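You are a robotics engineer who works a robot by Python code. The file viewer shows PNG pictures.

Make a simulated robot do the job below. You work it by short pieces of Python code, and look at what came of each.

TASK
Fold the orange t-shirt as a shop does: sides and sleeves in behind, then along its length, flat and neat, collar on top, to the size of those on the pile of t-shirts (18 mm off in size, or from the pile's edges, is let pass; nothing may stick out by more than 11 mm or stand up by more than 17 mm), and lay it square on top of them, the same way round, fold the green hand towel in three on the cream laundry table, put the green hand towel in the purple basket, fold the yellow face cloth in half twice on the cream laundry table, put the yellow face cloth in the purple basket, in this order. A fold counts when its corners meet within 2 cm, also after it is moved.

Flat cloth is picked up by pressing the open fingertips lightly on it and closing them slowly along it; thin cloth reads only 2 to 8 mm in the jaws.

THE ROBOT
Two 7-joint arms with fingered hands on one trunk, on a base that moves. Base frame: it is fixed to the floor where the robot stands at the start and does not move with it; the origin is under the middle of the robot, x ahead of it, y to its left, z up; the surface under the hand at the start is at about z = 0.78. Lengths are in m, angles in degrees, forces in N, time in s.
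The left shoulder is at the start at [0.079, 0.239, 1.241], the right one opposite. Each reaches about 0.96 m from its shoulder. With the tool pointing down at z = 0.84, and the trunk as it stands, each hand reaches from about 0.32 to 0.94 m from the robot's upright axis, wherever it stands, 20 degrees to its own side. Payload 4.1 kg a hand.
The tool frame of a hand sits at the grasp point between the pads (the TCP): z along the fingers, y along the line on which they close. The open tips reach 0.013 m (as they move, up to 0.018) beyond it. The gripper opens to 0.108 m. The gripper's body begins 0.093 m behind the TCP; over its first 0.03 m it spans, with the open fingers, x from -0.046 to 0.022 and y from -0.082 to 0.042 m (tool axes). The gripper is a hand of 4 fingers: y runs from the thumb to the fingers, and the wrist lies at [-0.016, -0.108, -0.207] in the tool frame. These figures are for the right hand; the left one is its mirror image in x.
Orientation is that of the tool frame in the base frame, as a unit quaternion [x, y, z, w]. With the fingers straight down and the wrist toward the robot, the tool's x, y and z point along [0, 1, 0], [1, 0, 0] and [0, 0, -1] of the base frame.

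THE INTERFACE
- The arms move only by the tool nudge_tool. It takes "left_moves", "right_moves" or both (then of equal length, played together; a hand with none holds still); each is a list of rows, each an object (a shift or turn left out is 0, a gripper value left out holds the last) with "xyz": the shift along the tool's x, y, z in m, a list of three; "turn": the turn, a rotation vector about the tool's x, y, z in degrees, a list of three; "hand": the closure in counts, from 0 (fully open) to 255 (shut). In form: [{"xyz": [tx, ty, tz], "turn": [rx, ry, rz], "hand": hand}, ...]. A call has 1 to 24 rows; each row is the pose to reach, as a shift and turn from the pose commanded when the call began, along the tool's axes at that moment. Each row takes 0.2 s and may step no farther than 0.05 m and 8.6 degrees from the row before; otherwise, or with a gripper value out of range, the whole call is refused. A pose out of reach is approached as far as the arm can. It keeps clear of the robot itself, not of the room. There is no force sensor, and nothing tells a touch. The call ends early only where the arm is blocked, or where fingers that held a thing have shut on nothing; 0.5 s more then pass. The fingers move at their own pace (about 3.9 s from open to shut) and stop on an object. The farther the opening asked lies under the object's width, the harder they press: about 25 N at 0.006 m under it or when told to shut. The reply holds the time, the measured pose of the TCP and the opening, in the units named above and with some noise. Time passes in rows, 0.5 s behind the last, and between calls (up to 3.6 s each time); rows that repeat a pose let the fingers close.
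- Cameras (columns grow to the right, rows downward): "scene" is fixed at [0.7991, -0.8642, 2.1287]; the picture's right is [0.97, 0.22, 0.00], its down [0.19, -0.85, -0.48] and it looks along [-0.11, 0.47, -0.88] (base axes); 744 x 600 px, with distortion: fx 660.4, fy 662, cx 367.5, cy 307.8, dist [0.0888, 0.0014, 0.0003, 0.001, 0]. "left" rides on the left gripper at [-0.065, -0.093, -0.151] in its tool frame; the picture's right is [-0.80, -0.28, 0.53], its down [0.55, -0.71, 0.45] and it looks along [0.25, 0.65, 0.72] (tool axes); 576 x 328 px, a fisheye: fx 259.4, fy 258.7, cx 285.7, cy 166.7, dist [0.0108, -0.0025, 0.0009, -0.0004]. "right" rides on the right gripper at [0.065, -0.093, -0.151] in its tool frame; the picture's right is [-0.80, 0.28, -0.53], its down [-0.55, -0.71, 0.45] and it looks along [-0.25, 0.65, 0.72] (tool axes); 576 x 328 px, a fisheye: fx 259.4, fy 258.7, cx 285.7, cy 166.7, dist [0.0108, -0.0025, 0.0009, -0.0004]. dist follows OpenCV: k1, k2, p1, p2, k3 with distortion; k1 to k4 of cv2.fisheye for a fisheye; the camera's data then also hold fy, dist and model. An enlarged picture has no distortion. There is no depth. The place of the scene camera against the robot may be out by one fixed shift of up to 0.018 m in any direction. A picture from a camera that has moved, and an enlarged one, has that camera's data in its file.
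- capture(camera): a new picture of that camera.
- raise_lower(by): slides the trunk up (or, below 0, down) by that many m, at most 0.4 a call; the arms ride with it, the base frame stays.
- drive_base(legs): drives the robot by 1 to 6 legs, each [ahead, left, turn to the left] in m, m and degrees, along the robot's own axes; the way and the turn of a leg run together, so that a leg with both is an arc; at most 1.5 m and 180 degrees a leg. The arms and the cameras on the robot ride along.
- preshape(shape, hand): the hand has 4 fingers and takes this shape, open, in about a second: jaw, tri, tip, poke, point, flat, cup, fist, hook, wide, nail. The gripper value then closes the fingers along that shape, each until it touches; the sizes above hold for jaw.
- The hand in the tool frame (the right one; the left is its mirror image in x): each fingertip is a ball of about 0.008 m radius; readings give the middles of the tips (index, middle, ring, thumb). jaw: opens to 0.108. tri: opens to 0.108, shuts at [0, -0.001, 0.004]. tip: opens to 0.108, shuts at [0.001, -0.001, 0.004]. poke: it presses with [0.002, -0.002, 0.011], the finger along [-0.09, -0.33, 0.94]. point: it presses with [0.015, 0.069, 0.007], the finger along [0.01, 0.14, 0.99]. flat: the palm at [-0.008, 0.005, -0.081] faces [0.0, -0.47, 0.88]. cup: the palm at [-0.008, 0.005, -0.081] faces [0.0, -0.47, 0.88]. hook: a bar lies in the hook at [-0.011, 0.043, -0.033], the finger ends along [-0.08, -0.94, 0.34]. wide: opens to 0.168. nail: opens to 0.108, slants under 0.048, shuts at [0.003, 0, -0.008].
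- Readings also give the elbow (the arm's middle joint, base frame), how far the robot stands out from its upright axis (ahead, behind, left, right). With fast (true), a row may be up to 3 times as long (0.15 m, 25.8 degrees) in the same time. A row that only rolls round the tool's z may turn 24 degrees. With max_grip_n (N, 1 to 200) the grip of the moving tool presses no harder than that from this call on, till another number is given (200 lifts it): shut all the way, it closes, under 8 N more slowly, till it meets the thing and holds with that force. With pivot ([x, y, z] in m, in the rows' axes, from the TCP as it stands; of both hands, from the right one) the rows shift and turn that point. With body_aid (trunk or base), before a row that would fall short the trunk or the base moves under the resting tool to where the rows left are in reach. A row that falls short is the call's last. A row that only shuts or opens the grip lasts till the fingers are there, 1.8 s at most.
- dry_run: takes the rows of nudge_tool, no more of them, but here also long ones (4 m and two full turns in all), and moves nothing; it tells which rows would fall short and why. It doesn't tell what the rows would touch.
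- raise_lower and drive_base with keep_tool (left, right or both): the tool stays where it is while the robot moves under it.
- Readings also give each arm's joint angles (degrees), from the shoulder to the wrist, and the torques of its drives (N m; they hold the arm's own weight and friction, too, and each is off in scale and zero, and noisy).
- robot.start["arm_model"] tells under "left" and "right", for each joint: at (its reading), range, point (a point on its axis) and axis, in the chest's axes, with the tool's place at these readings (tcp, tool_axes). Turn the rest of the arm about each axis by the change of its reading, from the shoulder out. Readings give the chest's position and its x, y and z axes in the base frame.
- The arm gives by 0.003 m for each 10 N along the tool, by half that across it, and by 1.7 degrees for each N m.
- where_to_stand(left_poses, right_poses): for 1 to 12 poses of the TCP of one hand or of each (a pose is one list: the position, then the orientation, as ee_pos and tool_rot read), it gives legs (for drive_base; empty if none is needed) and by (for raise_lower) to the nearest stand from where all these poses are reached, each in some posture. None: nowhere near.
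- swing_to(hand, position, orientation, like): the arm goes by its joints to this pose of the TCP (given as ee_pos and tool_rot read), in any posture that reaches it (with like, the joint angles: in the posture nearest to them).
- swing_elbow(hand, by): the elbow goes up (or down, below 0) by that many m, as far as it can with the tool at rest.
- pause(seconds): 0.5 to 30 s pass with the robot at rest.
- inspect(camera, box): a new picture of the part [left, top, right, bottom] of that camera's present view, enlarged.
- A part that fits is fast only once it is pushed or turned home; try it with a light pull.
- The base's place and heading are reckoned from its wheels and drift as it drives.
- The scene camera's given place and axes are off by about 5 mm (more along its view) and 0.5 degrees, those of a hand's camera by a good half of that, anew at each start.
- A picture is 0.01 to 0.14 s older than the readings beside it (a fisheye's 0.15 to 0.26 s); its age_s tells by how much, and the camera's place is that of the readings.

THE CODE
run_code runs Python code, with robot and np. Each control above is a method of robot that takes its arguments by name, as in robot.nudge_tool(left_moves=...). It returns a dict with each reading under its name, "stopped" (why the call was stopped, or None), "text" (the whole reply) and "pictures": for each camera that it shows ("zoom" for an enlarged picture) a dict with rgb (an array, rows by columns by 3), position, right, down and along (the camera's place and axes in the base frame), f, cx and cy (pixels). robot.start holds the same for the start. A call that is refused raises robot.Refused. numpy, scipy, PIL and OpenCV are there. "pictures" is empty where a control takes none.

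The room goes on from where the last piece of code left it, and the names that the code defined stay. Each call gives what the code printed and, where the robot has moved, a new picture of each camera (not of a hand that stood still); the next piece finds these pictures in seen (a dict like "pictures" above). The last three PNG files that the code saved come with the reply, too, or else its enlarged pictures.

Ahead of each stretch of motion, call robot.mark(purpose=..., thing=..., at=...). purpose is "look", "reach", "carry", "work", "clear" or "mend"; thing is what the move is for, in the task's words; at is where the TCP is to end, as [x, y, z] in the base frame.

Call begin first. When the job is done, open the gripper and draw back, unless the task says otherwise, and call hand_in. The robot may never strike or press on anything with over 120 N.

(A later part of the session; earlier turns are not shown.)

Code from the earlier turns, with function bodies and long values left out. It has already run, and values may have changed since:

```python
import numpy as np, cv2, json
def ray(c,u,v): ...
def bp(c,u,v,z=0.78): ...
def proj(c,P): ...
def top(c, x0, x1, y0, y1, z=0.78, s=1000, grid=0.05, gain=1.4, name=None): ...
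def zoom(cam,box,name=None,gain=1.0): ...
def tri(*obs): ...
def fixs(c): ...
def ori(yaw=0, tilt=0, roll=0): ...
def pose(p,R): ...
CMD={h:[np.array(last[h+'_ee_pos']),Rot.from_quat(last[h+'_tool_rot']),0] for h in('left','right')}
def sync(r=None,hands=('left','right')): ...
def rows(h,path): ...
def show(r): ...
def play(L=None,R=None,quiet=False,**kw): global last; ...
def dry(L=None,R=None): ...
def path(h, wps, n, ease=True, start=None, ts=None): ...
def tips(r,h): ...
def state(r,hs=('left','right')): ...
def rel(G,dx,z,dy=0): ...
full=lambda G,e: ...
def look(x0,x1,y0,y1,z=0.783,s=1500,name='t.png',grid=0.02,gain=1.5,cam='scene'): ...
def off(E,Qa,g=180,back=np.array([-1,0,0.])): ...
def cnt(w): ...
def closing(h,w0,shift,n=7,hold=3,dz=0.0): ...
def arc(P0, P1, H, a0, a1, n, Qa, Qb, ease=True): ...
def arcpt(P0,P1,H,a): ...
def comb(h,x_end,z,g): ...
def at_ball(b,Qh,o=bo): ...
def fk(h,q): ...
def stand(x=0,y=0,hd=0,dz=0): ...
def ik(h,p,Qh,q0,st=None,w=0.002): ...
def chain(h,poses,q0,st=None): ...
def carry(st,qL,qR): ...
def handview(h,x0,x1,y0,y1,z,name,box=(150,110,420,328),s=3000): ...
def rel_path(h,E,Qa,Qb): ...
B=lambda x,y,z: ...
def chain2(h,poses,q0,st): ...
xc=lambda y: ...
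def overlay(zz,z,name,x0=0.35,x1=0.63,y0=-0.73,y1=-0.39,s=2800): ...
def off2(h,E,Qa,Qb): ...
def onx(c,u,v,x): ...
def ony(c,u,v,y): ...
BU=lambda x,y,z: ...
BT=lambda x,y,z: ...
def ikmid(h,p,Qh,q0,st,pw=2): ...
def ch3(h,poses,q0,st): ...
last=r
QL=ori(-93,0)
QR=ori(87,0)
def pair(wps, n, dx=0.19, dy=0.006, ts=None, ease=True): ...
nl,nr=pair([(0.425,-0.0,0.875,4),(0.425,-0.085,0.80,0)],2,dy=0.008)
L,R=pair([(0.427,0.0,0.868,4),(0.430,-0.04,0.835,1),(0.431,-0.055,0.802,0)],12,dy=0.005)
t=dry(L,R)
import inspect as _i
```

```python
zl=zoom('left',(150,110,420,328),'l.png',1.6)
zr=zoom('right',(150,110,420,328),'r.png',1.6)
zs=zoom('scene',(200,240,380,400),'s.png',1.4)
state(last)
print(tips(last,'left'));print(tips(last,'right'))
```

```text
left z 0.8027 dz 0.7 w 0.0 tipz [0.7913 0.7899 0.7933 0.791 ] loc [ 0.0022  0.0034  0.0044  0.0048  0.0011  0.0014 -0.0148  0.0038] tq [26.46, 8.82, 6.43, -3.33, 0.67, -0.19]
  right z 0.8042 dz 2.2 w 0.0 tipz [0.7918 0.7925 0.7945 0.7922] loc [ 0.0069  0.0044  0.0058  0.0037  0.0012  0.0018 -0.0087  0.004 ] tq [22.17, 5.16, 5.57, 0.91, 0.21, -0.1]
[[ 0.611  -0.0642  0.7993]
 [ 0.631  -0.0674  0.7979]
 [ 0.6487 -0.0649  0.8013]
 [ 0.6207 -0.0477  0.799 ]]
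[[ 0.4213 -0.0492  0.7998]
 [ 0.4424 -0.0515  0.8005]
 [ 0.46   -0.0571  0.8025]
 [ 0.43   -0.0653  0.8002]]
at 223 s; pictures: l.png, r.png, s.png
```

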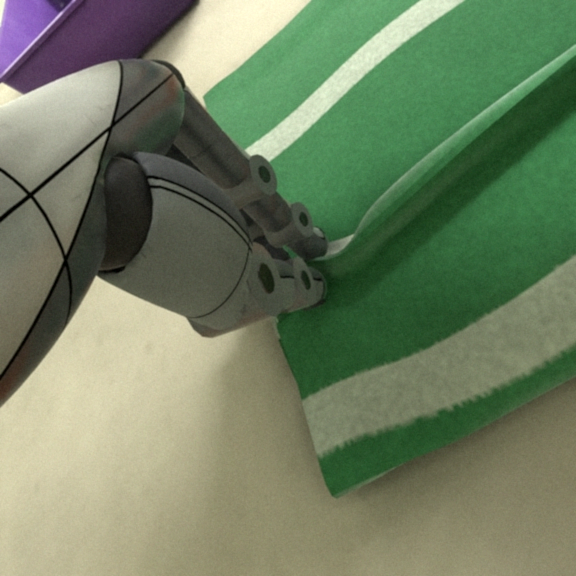

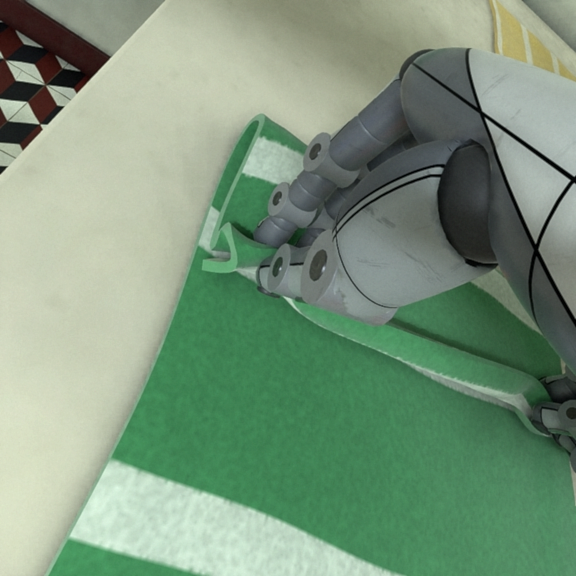

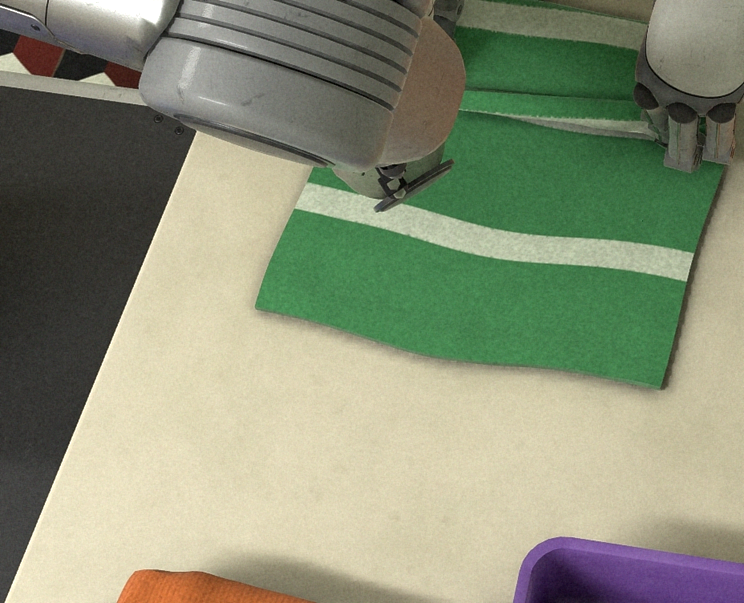

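```python
robot.mark(purpose='clear',thing='green hand towel',at=[0.431,-0.076,0.7955])
PL=CMD['left'][0].copy();PR=CMD['right'][0].copy()
L=[(np.array([PL[0],PL[1],0.7965]),QL,255)];R=[(np.array([PR[0],PR[1],0.7955]),QR,255)]
n=8
for i in range(1,n+1):
    f=i/n; g=255+(cnt(0.040)-255)*min(1,f*1.1)
    L.append((np.array([PL[0]-0.0006*f,PL[1]-0.012*f,0.7965]),QL,g))
    R.append((np.array([PR[0]-0.001*f,PR[1]-0.021*f,0.7955]),QR,g))
r=play(L,R);state(r)
zl=zoom('left',(150,110,420,328),'l.png',1.6)
zr=zoom('right',(150,110,420,328),'r.png',1.6)
zs=zoom('scene',(200,240,380,400),'s.png',1.4)
```

```text
left [0.6206, -0.0742, 0.7971] err mm [ 0.2 -2.2  0.6] rot [ 0.2 -0.2  0.3] w 0.0458 elbow [0.478, 0.247, 1.213]
right [0.4307, -0.0777, 0.797] err mm [ 0.7 -1.7  1.5] rot [ 0.3 -0.2 -0.4] w 0.0493 elbow [0.511, -0.361, 1.28]
t 225.1 out [0.66, 0.29, 0.36, 0.4] chest [0.0324, -0.0648, 1.24]
  left z 0.7971 dz 0.6 w 0.0458 tipz [0.7853 0.7854 0.789  0.7874] loc [ 0.0264  0.0037  0.0281  0.0036  0.0282  0.0001 -0.035   0.0019] tq [26.1, 8.19, 5.67, -3.11, 0.57, -0.08]
  right z 0.797 dz 1.5 w 0.0493 tipz [0.7855 0.786  0.7893 0.7866] loc [ 0.0332  0.0037  0.0327  0.0032  0.0311  0.     -0.0295  0.0022] tq [22.31, 5.35, 5.43, 0.97, 0.26, -0.26]
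at 226 s; pictures: scene, right, left, l.png, r.png, s.png
```

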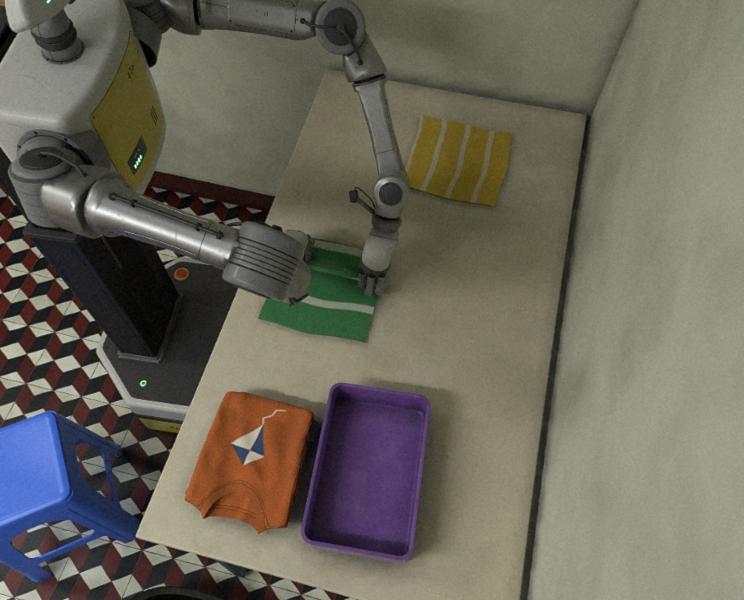

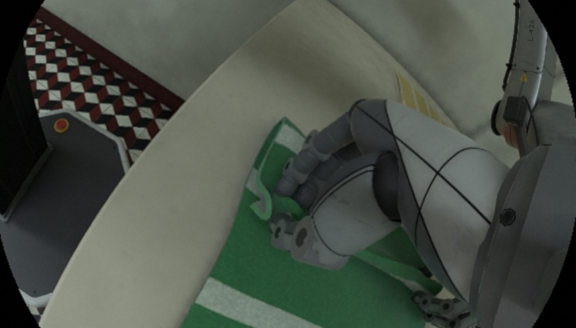

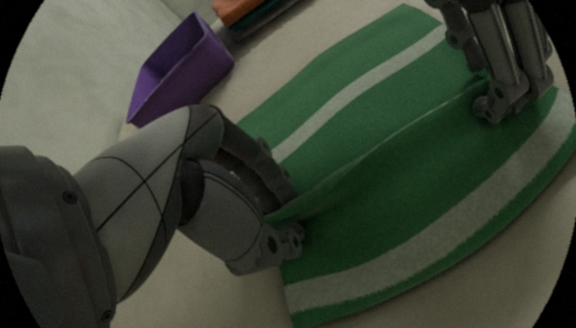

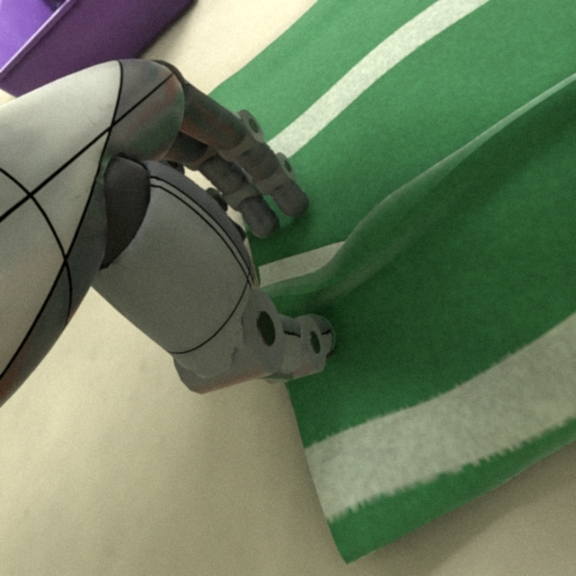

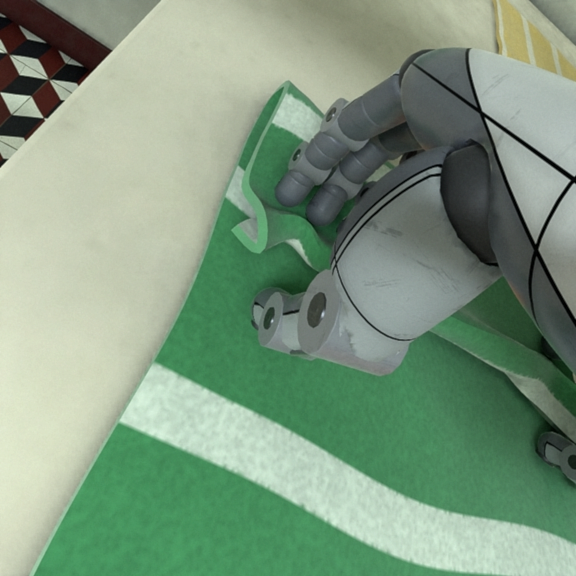

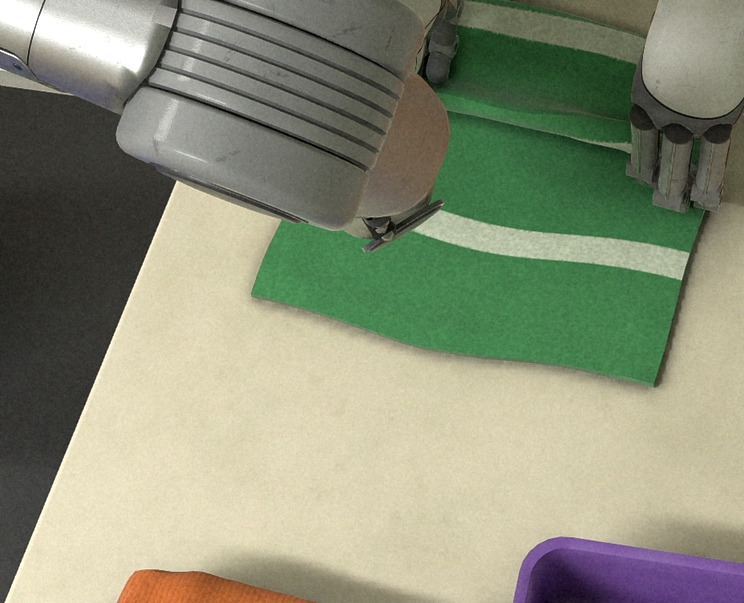

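```python
zr=zoom('right',(225,130,325,250),'r.png',1.8)
zl=zoom('left',(250,60,520,260),'l.png',2.0)
zs=zoom('scene',(290,235,400,325),'s.png',1.6)
print(tips(last,'left'));print(tips(last,'right'))
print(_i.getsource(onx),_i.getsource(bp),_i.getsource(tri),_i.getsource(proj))
print(zr['position'],zl['position'])
```

```text
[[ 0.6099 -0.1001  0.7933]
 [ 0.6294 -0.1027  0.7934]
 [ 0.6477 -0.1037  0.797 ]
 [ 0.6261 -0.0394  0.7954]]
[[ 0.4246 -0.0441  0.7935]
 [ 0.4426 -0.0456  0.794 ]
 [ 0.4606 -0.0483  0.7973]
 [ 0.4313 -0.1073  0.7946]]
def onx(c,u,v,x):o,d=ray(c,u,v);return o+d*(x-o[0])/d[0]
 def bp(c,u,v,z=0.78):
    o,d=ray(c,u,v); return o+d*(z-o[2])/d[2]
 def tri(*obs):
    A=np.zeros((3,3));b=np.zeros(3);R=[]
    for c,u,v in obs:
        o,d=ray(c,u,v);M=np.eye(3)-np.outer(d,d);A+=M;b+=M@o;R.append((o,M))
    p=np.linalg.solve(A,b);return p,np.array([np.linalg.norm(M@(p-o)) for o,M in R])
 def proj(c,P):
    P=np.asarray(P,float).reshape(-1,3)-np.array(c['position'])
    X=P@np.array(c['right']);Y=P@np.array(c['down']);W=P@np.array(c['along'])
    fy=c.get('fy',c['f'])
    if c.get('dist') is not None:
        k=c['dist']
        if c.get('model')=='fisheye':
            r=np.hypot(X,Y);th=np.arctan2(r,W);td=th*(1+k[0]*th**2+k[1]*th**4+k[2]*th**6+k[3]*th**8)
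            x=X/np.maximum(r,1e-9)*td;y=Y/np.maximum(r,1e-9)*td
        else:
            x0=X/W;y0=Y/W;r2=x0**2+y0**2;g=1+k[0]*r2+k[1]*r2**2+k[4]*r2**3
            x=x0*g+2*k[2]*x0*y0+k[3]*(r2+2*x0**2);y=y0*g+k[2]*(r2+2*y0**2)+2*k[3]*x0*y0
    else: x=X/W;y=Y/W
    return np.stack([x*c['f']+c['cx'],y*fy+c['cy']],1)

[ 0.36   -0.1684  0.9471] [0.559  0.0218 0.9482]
at 226 s; pictures: r.png, l.png, s.png
```

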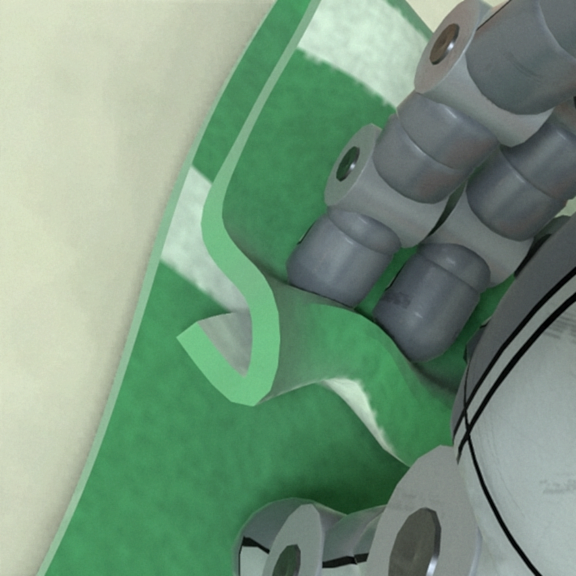

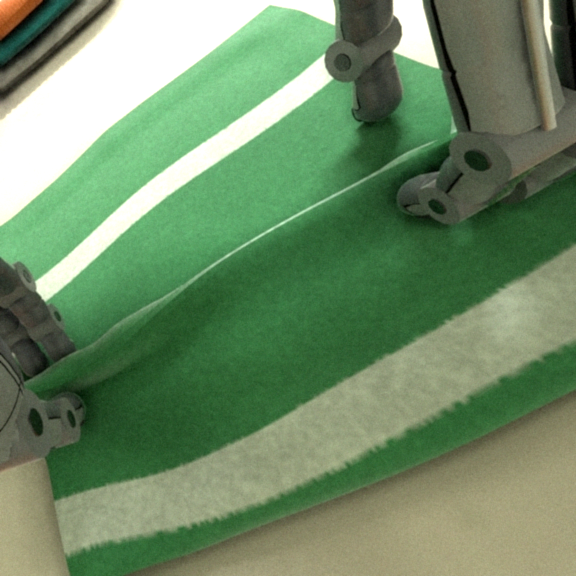

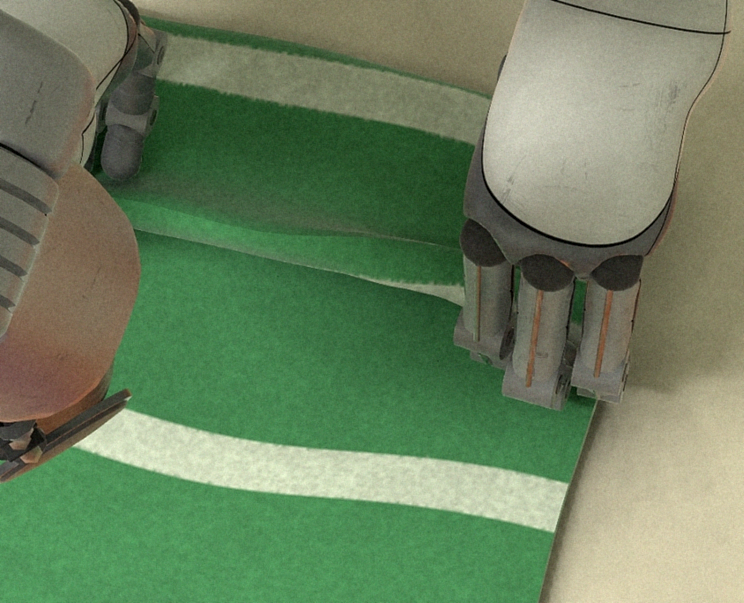

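```python
for x in (0.398,0.403,0.408):
    print(x,[np.round(onx(zr,u,v,x)[1:],3).tolist() for u,v in [(310,0),(212,215),(235,262),(263,305),(265,345),(252,390),(220,368),(187,330)]])
print('lower edge',[np.round(bp(zr,u,v,0.785),3).tolist() for u,v in [(285,0),(190,168),(160,262),(120,380),(45,570)]])
zsf=fixs(zs)
print('scene ridge',[np.round(bp(zsf,u,v,0.80),3).tolist() for u,v in [(140,205),(260,232),(380,240),(455,248)]])
print('scene lower',[np.round(bp(zsf,u,v,0.788),3).tolist() for u,v in [(140,230),(260,258),(380,282),(460,305)]])
print('crest',[np.round(bp(zsf,u,v,0.795),3).tolist() for u,v in [(150,18),(300,40),(480,92)]])
print('stripe',[np.round(bp(zsf,u,v,0.785),3).tolist() for u,v in [(110,430),(300,470),(560,507)]])
```

```text
0.398 [[-0.025, 0.819], [-0.067, 0.812], [-0.085, 0.829], [-0.098, 0.844], [-0.105, 0.848], [-0.111, 0.849], [-0.104, 0.837], [-0.091, 0.82]]
0.403 [[-0.006, 0.802], [-0.054, 0.794], [-0.074, 0.814], [-0.089, 0.83], [-0.097, 0.835], [-0.103, 0.836], [-0.095, 0.823], [-0.081, 0.804]]
0.408 [[0.013, 0.785], [-0.04, 0.776], [-0.063, 0.798], [-0.08, 0.817], [-0.089, 0.822], [-0.096, 0.823], [-0.087, 0.809], [-0.071, 0.787]]
lower edge [[0.403, 0.009, 0.785], [0.399, -0.041, 0.785], [0.4, -0.061, 0.785], [0.402, -0.083, 0.785], [0.402, -0.114, 0.785]]
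scene ridge [[0.475, -0.074, 0.8], [0.519, -0.075, 0.8], [0.561, -0.069, 0.8], [0.588, -0.067, 0.8]]
scene lower [[0.475, -0.077, 0.788], [0.519, -0.079, 0.788], [0.563, -0.079, 0.788], [0.593, -0.082, 0.788]]
crest [[0.456, 0.008, 0.795], [0.512, 0.011, 0.795], [0.581, 0.003, 0.795]]
stripe [[0.485, -0.157, 0.785], [0.554, -0.158, 0.785], [0.645, -0.152, 0.785]]
at 226 s; pictures: none, as the robot has not moved
```

```python
zl2=zoom('left',(230,165,360,275),'l.png',2.4)
zr2=zoom('right',(340,215,500,328),'r.png',2.0)
def ray2(c,u,v): return ray(c,u,v)
# ridge silhouettes: left cam pts vs scene ridge-top line
Lp=[(100,335),(180,288),(260,238),(350,185),(430,143)]
for u,v in Lp:
    print([np.round(bp(zl,u,v,z)[:2],3).tolist() for z in (0.795,0.80,0.805,0.81,0.815)])
for u,v in [(140,205),(260,232),(380,240),(455,248)]:
    print('s',[np.round(bp(zsf,u,v,z)[:2],3).tolist() for z in (0.795,0.80,0.805,0.81,0.815)])
```

```text
[[0.591, -0.085], [0.59, -0.081], [0.589, -0.078], [0.588, -0.074], [0.587, -0.071]]
[[0.548, -0.08], [0.548, -0.077], [0.549, -0.074], [0.549, -0.07], [0.549, -0.067]]
[[0.509, -0.078], [0.51, -0.075], [0.512, -0.071], [0.514, -0.068], [0.515, -0.065]]
[[0.471, -0.074], [0.474, -0.071], [0.477, -0.068], [0.48, -0.065], [0.482, -0.062]]
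[[0.443, -0.069], [0.447, -0.066], [0.451, -0.063], [0.454, -0.06], [0.458, -0.057]]
s [[0.474, -0.071], [0.475, -0.074], [0.476, -0.077], [0.477, -0.08], [0.478, -0.083]]
s [[0.518, -0.072], [0.519, -0.075], [0.52, -0.078], [0.521, -0.081], [0.522, -0.084]]
s [[0.56, -0.066], [0.561, -0.069], [0.562, -0.072], [0.563, -0.075], [0.564, -0.078]]
s [[0.587, -0.064], [0.588, -0.067], [0.589, -0.07], [0.589, -0.073], [0.59, -0.076]]
at 226 s; pictures: l.png, r.png
```

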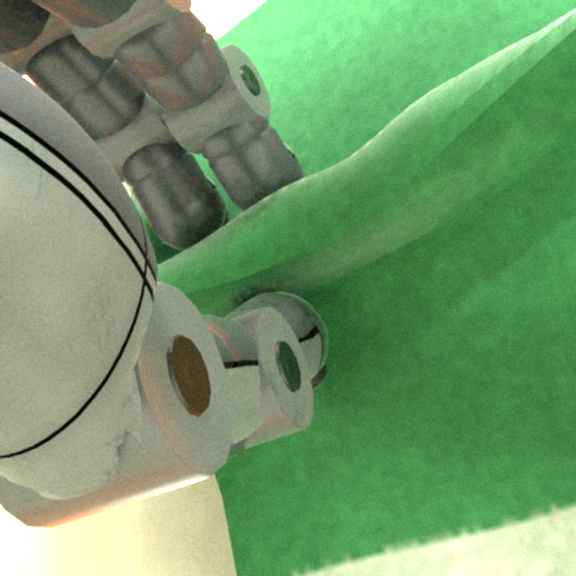

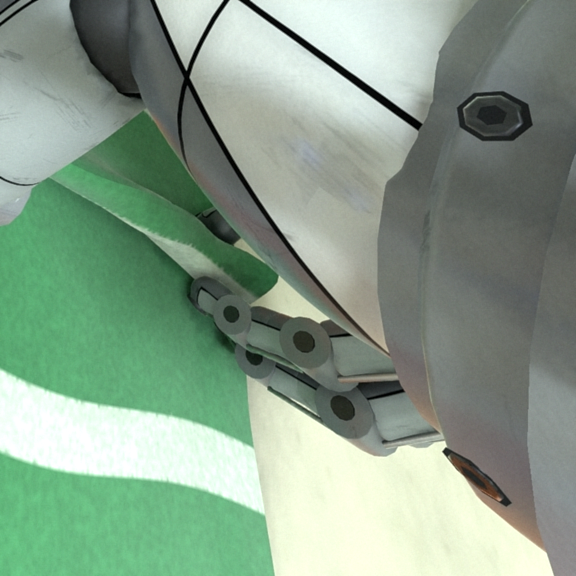

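```python
for x in (0.64,0.648):
    print(x,[np.round(onx(zr2,u,v,x)[1:],3).tolist() for u,v in [(278,275),(255,300),(240,245)]])
print([np.round(bp(zr2,u,v,0.787),3).tolist() for u,v in [(60,180),(130,228),(190,275),(250,380),(265,480)]])
zr3=zoom('right',(255,180,355,260),'r.png',2.0)
for w in (0.01,0.03,0.05,0.07): print(w,cnt(w))
print(last['left_joint angles'] if 'left_joint angles' in last else [k for k in last])
```

```text
0.64 [[-0.075, 0.813], [-0.085, 0.801], [-0.061, 0.799]]
0.648 [[-0.072, 0.809], [-0.083, 0.797], [-0.058, 0.795]]
[[0.53, -0.071, 0.787], [0.574, -0.075, 0.787], [0.615, -0.082, 0.787], [0.65, -0.114, 0.787], [0.648, -0.147, 0.787]]
0.01 231.16822429906543
0.03 183.50467289719626
0.05 135.8411214953271
0.07 88.17757009345793
[83.8, 25.9, -122.7, 73.3, -9.6, 24.0, 83.6]
at 226 s; pictures: r.png
```

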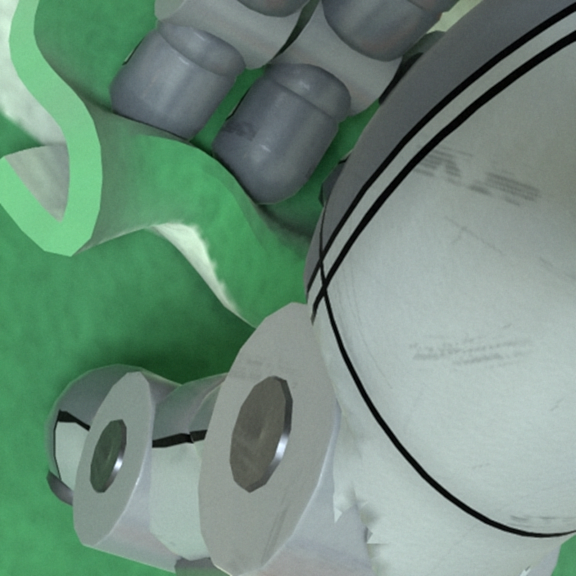

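```python
robot.mark(purpose='mend',thing='green hand towel',at=[0.422,-0.036,0.7945])
QL2=ori(-93,1.8);QR2=ori(87,1.6)
g=cnt(0.026)
wl=[((0.620,-0.074,0.806),QL2,None),((0.619,-0.072,0.812),QL2,g),((0.619,-0.061,0.8100),QL2,None),((0.619,-0.053,0.8045),QL2,None),((0.619,-0.049,0.7952),QL2,None)]
wr=[((0.427,-0.076,0.806),QR2,None),((0.422,-0.070,0.8115),QR2,g),((0.422,-0.054,0.8085),QR2,None),((0.422,-0.042,0.8045),QR2,None),((0.422,-0.036,0.7945),QR2,None)]
ts=[0.15,0.42,0.62,0.8,1]
L=path('left',wl,12,ts=ts,ease=False);R=path('right',wr,12,ts=ts,ease=False)
r=play(L,R);state(r)
print(tips(last,'left'));print(tips(last,'right'))
zl=zoom('left',(150,110,420,328),'l.png',1.8)
zr=zoom('right',(150,110,420,328),'r.png',1.6)
zs=zoom('scene',(290,235,400,325),'s.png',1.6)
```

```text
left [0.6191, -0.0515, 0.7981] err mm [ 0.1 -2.5  2.9] rot [ 0.1 -0.   0.1] w 0.0285 elbow [0.471, 0.273, 1.207]
right [0.4222, -0.0366, 0.7973] err mm [ 0.2 -0.6  2.8] rot [ 0.   0.2 -0.2] w 0.024 elbow [0.516, -0.331, 1.27]
t 228.8 out [0.66, 0.29, 0.39, 0.37] chest [0.0316, -0.0645, 1.2398]
  left z 0.7981 dz 2.9 w 0.0285 tipz [0.7864 0.787  0.7906 0.7861] loc [ 0.0212  0.0043  0.0211  0.0037  0.021   0.0002 -0.0207  0.0034] tq [23.09, 8.34, 4.67, -2.98, 0.32, 0.14]
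  right z 0.7973 dz 2.8 w 0.024 tipz [0.7861 0.787  0.7894 0.7872] loc [ 0.0175  0.0037  0.0177  0.0028  0.0165  0.0003 -0.017   0.0016] tq [21.41, 5.58, 4.47, 0.69, 0.24, 0.08]
[[ 0.6093 -0.0724  0.7944]
 [ 0.6275 -0.0731  0.795 ]
 [ 0.6463 -0.0739  0.7986]
 [ 0.6208 -0.031   0.7941]]
[[ 0.4153 -0.0186  0.7941]
 [ 0.4333 -0.0194  0.795 ]
 [ 0.4509 -0.0217  0.7974]
 [ 0.4214 -0.0535  0.7952]]
at 229 s; pictures: scene, right, left, l.png, r.png, s.png
```

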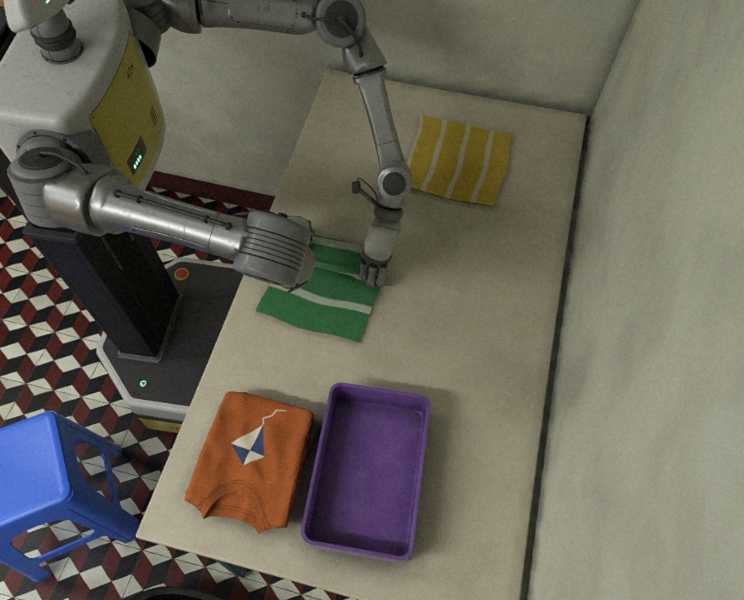

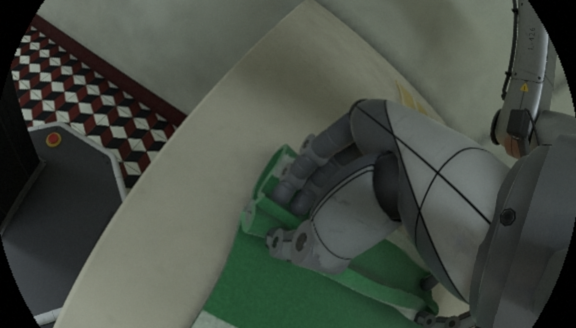

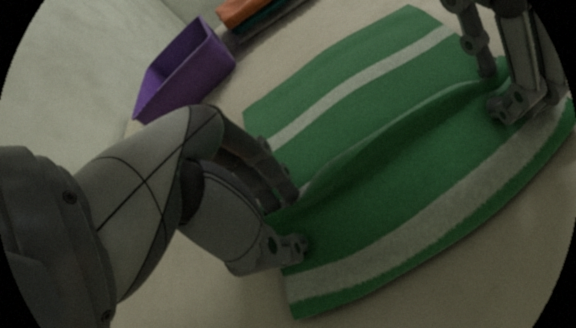

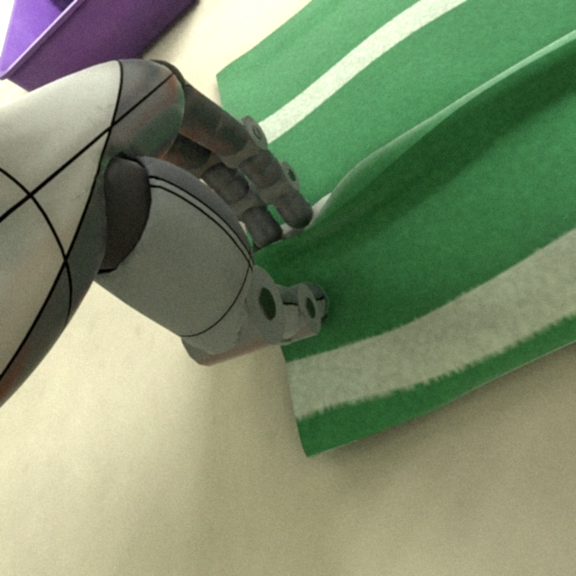

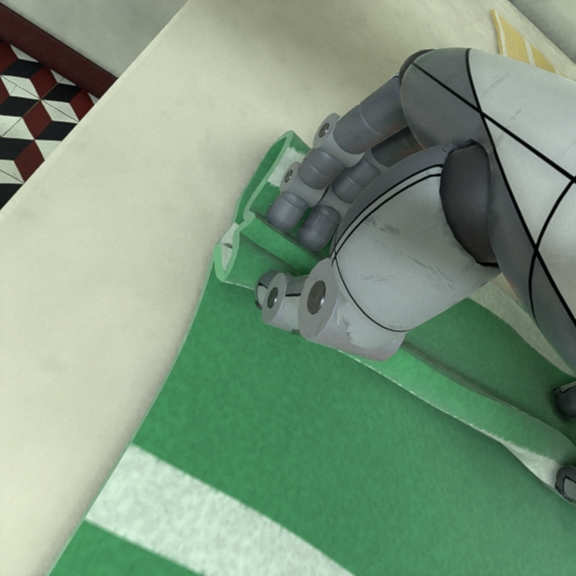

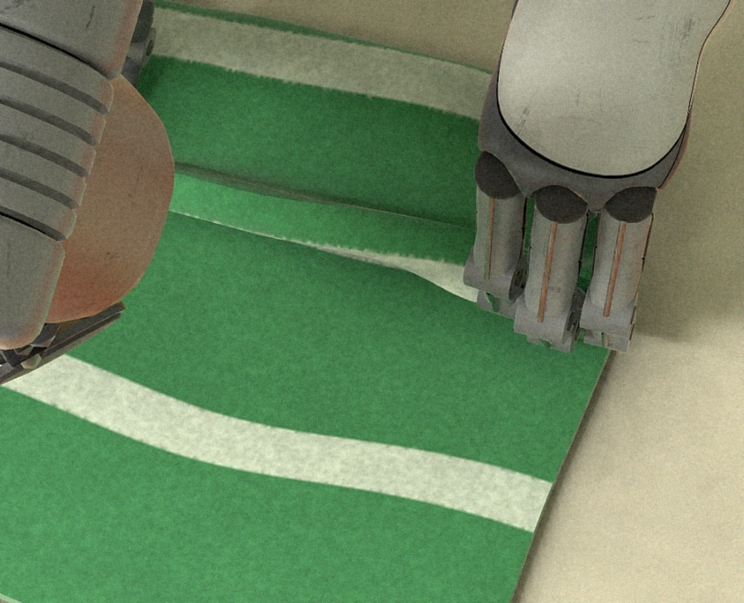

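```python
zr=zoom('right',(230,150,330,270),'r.png',1.8)
zl=zoom('left',(400,0,576,160),'l.png',2.2)
zz=look(0.34,0.72,-0.30,0.08,0.785,2000,'a.png')
```

```text
at 229 s; pictures: r.png, l.png, a.png
```

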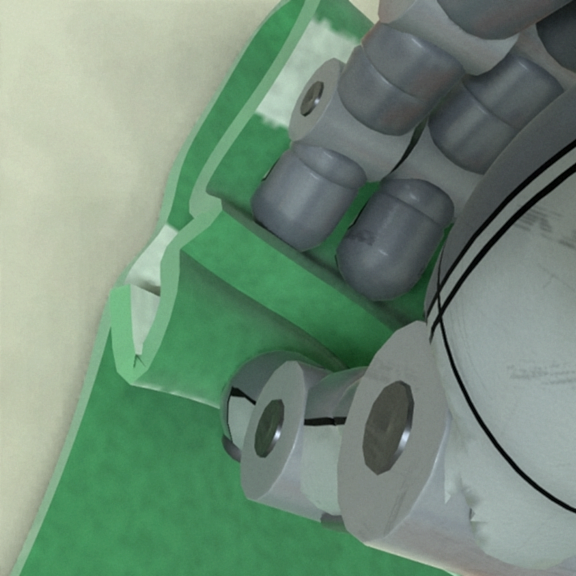

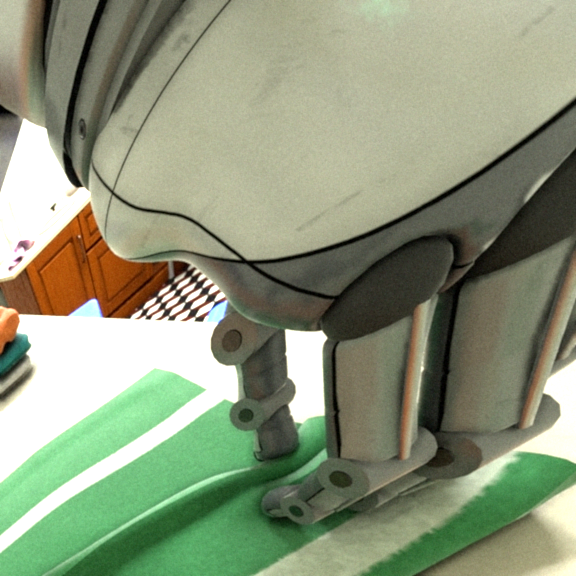

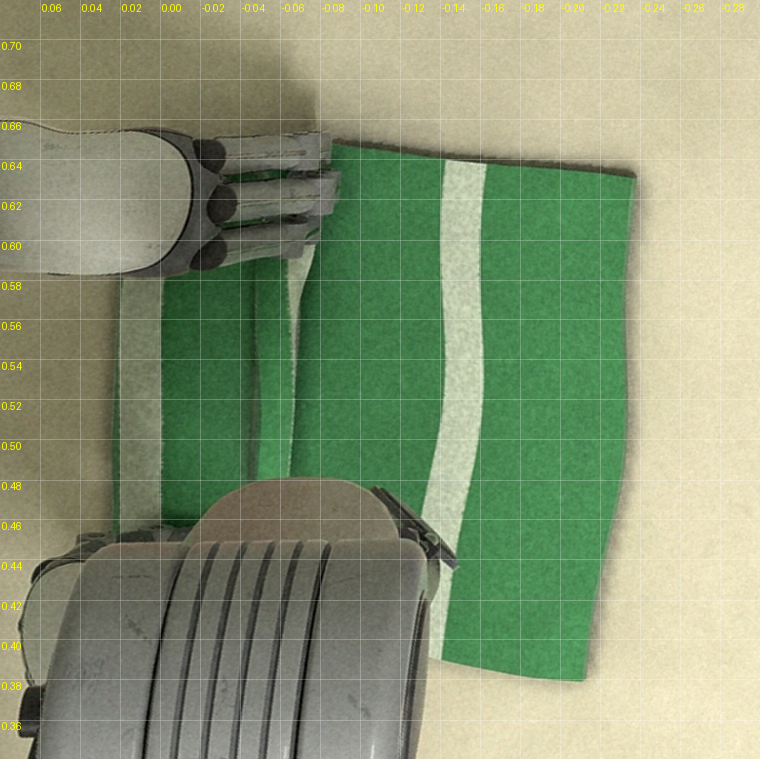

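```python
robot.mark(purpose='mend',thing='green hand towel',at=[0.424,-0.065,0.795])
L=path('left',[((0.6185,-0.061,0.7962),QL2,155)],7,ease=False)
R=path('right',[((0.424,-0.065,0.7950),QR2,172)],7,ease=False)
r=play(L,R);state(r)
print(tips(last,'left'));print(tips(last,'right'))
zl=zoom('left',(150,110,420,328),'l.png',1.8)
zr=zoom('right',(210,130,340,280),'r.png',1.6)
zz=look(0.34,0.72,-0.30,0.08,0.785,2000,'a.png')
```

```text
left [0.6187, -0.0624, 0.7979] err mm [ 0.2 -1.4  1.7] rot [0.3 0.1 0.2] w 0.0461 elbow [0.473, 0.264, 1.207]
right [0.4239, -0.0645, 0.797] err mm [-0.1  0.5  2. ] rot [ 0.3 -0.1 -0.1] w 0.0378 elbow [0.5109, -0.367, 1.266]
t 230.7 out [0.66, 0.29, 0.38, 0.41] chest [0.032, -0.0643, 1.2395]
  left z 0.7979 dz 1.7 w 0.0461 tipz [0.7865 0.7871 0.791  0.7858] loc [ 0.0282  0.0041  0.0311  0.0036  0.0276 -0.0004 -0.0314  0.0033] tq [24.78, 7.59, 5.36, -2.75, 0.45, 0.08]
  right z 0.797 dz 2.0 w 0.0378 tipz [0.7851 0.7856 0.7895 0.785 ] loc [ 0.0257  0.0048  0.0259  0.0043  0.0247  0.0004 -0.026   0.0031] tq [22.19, 6.13, 3.52, 0.77, 0.35, 0.17]
[[ 0.6079 -0.0902  0.7945]
 [ 0.6269 -0.094   0.7951]
 [ 0.6446 -0.0913  0.799 ]
 [ 0.6224 -0.0312  0.7938]]
[[ 0.4167 -0.0382  0.7931]
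 [ 0.4352 -0.039   0.7936]
 [ 0.4531 -0.0413  0.7975]
 [ 0.4243 -0.0904  0.793 ]]
at 231 s; pictures: scene, right, left, l.png, r.png, a.png
```

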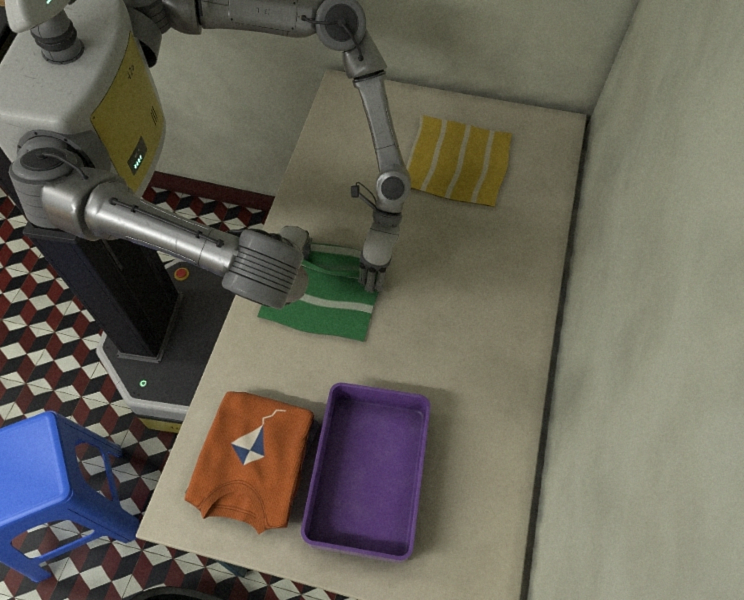

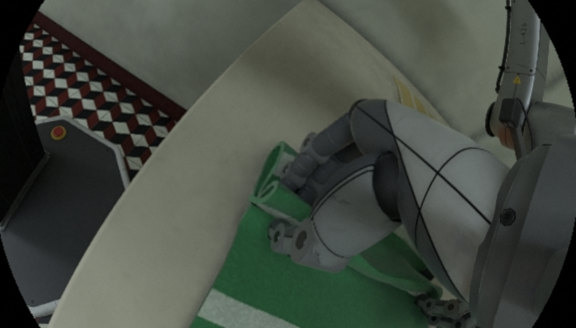

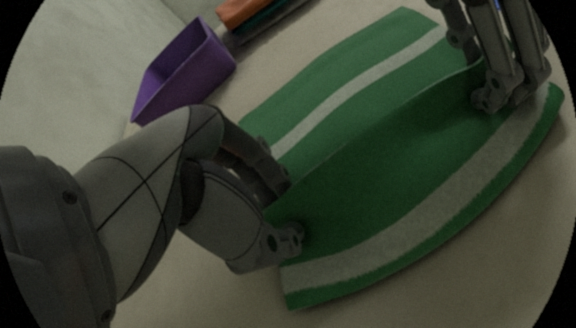

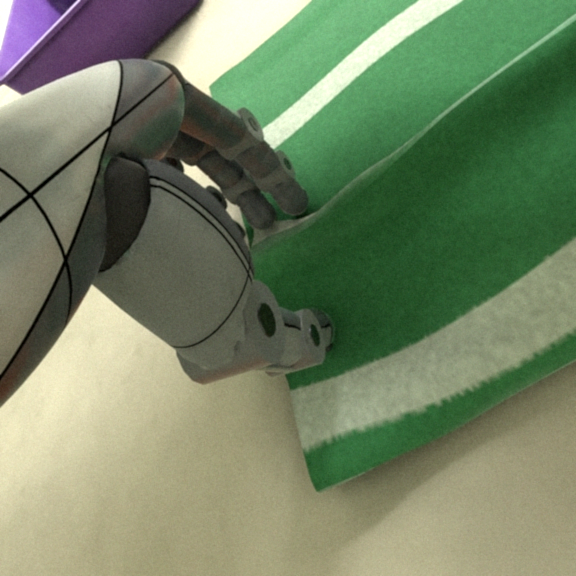

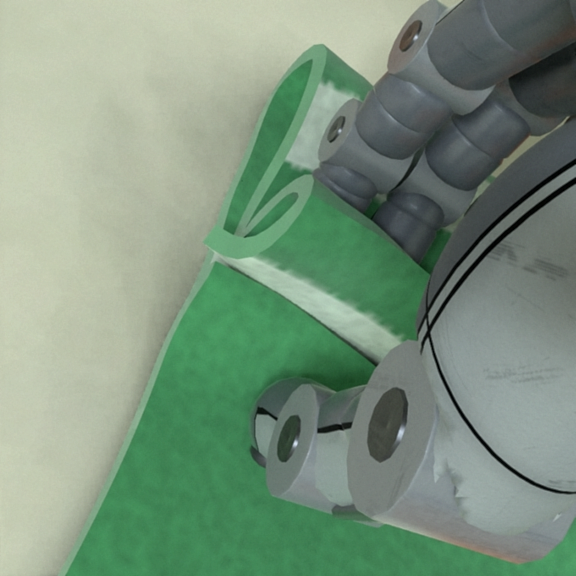

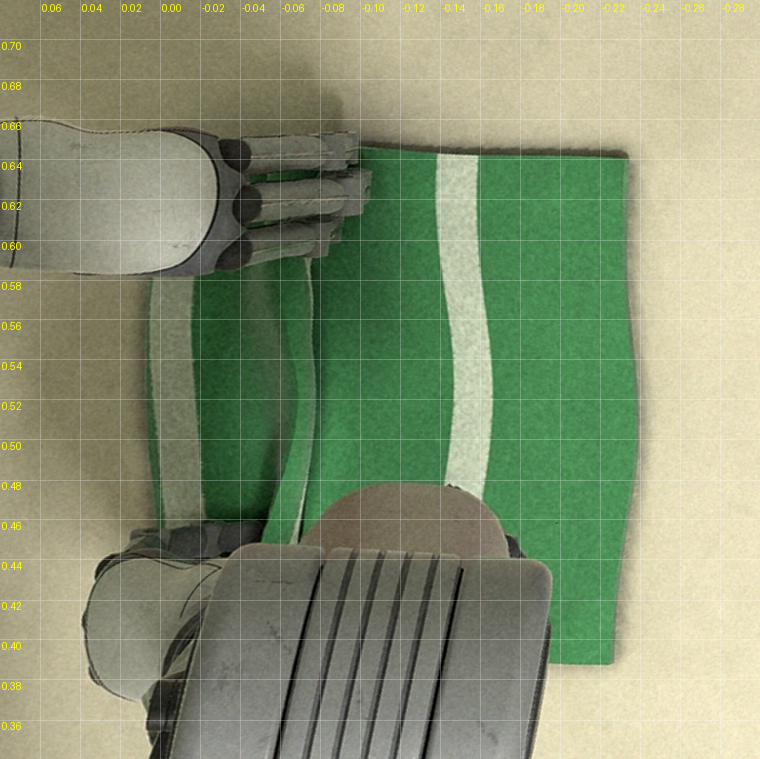

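```python
zl=handview('left',0.38,0.70,-0.16,0.06,0.787,'l.png',box=(200,30,576,328))
zr=handview('right',0.36,0.68,-0.16,0.06,0.787,'r.png',box=(180,100,500,328))
zs=zoom('scene',(290,235,400,325),'s.png',1.6)
```

```text
at 232 s; pictures: l.png, r.png, s.png
```

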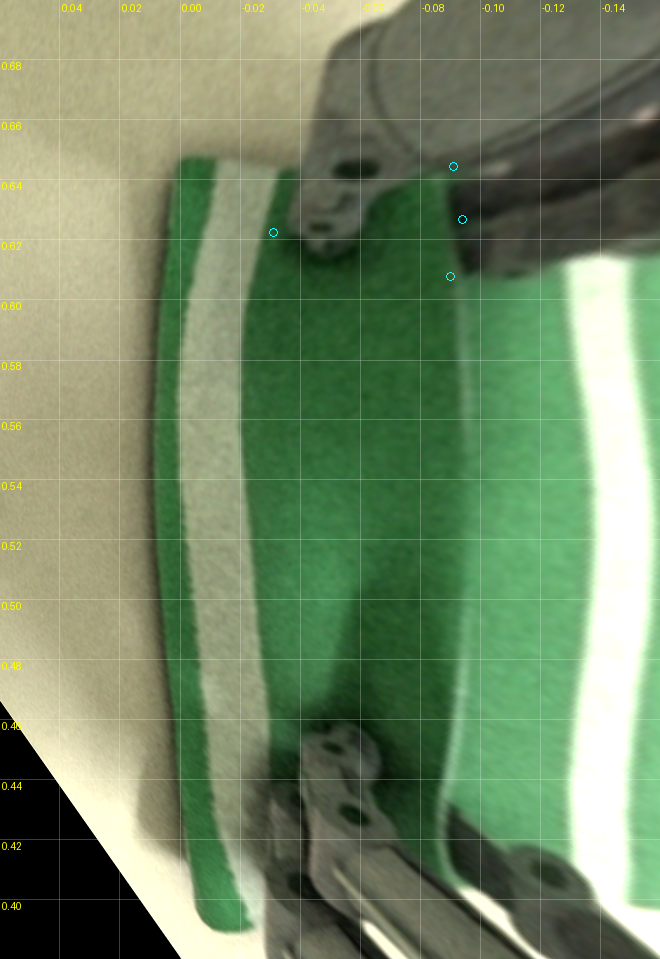

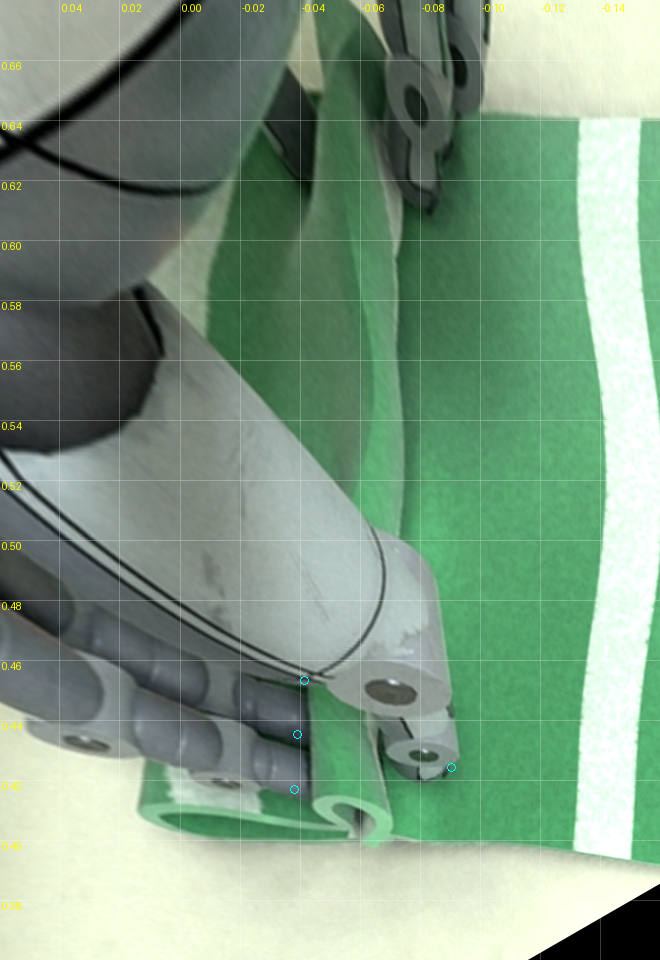

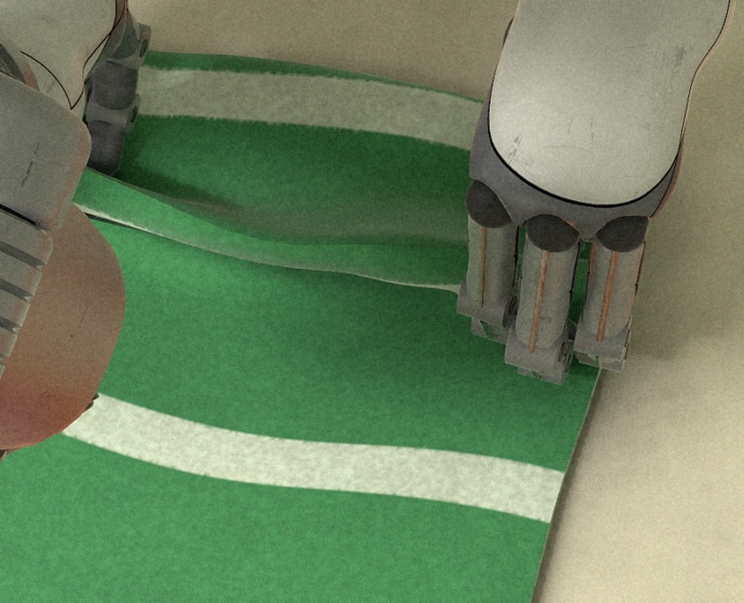

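```python
robot.mark(purpose='reach',thing='green hand towel',at=[0.425,-0.002,0.81])
QL3=ori(-93,6.5);QR3=ori(87,-3.2)
st=stand(0.028,-0.066,3.7,0.002)
qL=last['left_joint angles'];qR=last['right_joint angles']
ch3('left',[([0.617,-0.002,0.793],QL3),([0.617,-0.10,0.90],ori(-93,0)),([0.617,-0.21,0.80],ori(-93,-30))],qL,st)
ch3('right',[([0.425,-0.002,0.793],QR3),([0.425,-0.10,0.90],ori(87,0)),([0.425,-0.21,0.80],ori(87,25))],qR,st)
g=176
L=path('left',[((0.6185,-0.061,0.828),QL2,None),((0.618,-0.035,0.838),ori(-93,4),g),((0.617,-0.002,0.816),QL3,None)],8,ts=[0.35,0.62,1])
R=path('right',[((0.424,-0.063,0.828),QR2,None),((0.4245,-0.036,0.838),ori(87,-1),g),((0.425,-0.002,0.815),QR3,None)],8,ts=[0.35,0.62,1])
r=play(L,R);state(r)
print(tips(last,'left'));print(tips(last,'right'))
zl=handview('left',0.38,0.70,-0.16,0.06,0.787,'l.png',box=(200,30,576,328))
zr=zoom('right',(190,130,400,328),'r.png',1.6)
zz=look(0.34,0.72,-0.30,0.08,0.785,2000,'a.png')
```

```text
l [ 0.62 -0.    0.79] [ 57.  36. -79.  66. -58.  47.  99.] e0.0 [0.41 0.34 1.09]
   l [ 0.62 -0.1   0.9 ] [ 77.  31. -89.  72. -60.  45. 122.] e0.0 [0.47 0.28 1.19]
   l [ 0.62 -0.21  0.8 ] [ 79.  -8. -90.  26. -82.  65. 131.] e0.0 [0.44 0.03 1.14]
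   r [ 0.42 -0.    0.79] [ 43.  34. -79. 123.  40. -58.  14.] e0.0 [ 0.4  -0.44  1.01]
   r [ 0.42 -0.1   0.9 ] [ 39.  51. -62. 142.  54. -63.   7.] e0.0 [ 0.36 -0.54  1.06]
   r [ 0.42 -0.21  0.8 ] [  3.  58. -33. 126.  96. -43. -59.] e0.0 [ 0.18 -0.61  1.02]
left [0.6169, -0.0026, 0.8163] err mm [-0.1 -0.6  0.3] rot [ 0.2 -0.1  0.1] w 0.0333 elbow [0.45, 0.331, 1.207]
right [0.4253, -0.0026, 0.814] err mm [ 0.3 -0.6 -1. ] rot [ 0.1 -0.1 -0.1] w 0.032 elbow [0.514, -0.262, 1.309]
t 234.1 out [0.67, 0.29, 0.45, 0.31] chest [0.0329, -0.0637, 1.2392]
  left z 0.8163 dz 0.3 w 0.0333 tipz [0.8056 0.8074 0.811  0.803 ] loc [ 0.0228  0.0052  0.0249  0.0037  0.0249  0.0001 -0.0247  0.0026] tq [26.04, 7.93, 6.8, -1.94, 0.72, 0.35]
  right z 0.814 dz -1.0 w 0.032 tipz [0.8004 0.801  0.8038 0.8046] loc [ 0.0237  0.0043  0.0244  0.0037  0.025   0.0009 -0.0243  0.0027] tq [25.44, 7.58, 7.01, 0.43, 0.14, -0.9]
[[ 0.6069 -0.0254  0.8136]
 [ 0.6249 -0.0282  0.8154]
 [ 0.6441 -0.0288  0.819 ]
 [ 0.6202  0.0215  0.811 ]]
[[ 0.4178  0.0213  0.8084]
 [ 0.4364  0.021   0.809 ]
 [ 0.455   0.0207  0.8118]
 [ 0.4262 -0.0271  0.8126]]
at 234 s; pictures: scene, right, left, l.png, r.png, a.png
```

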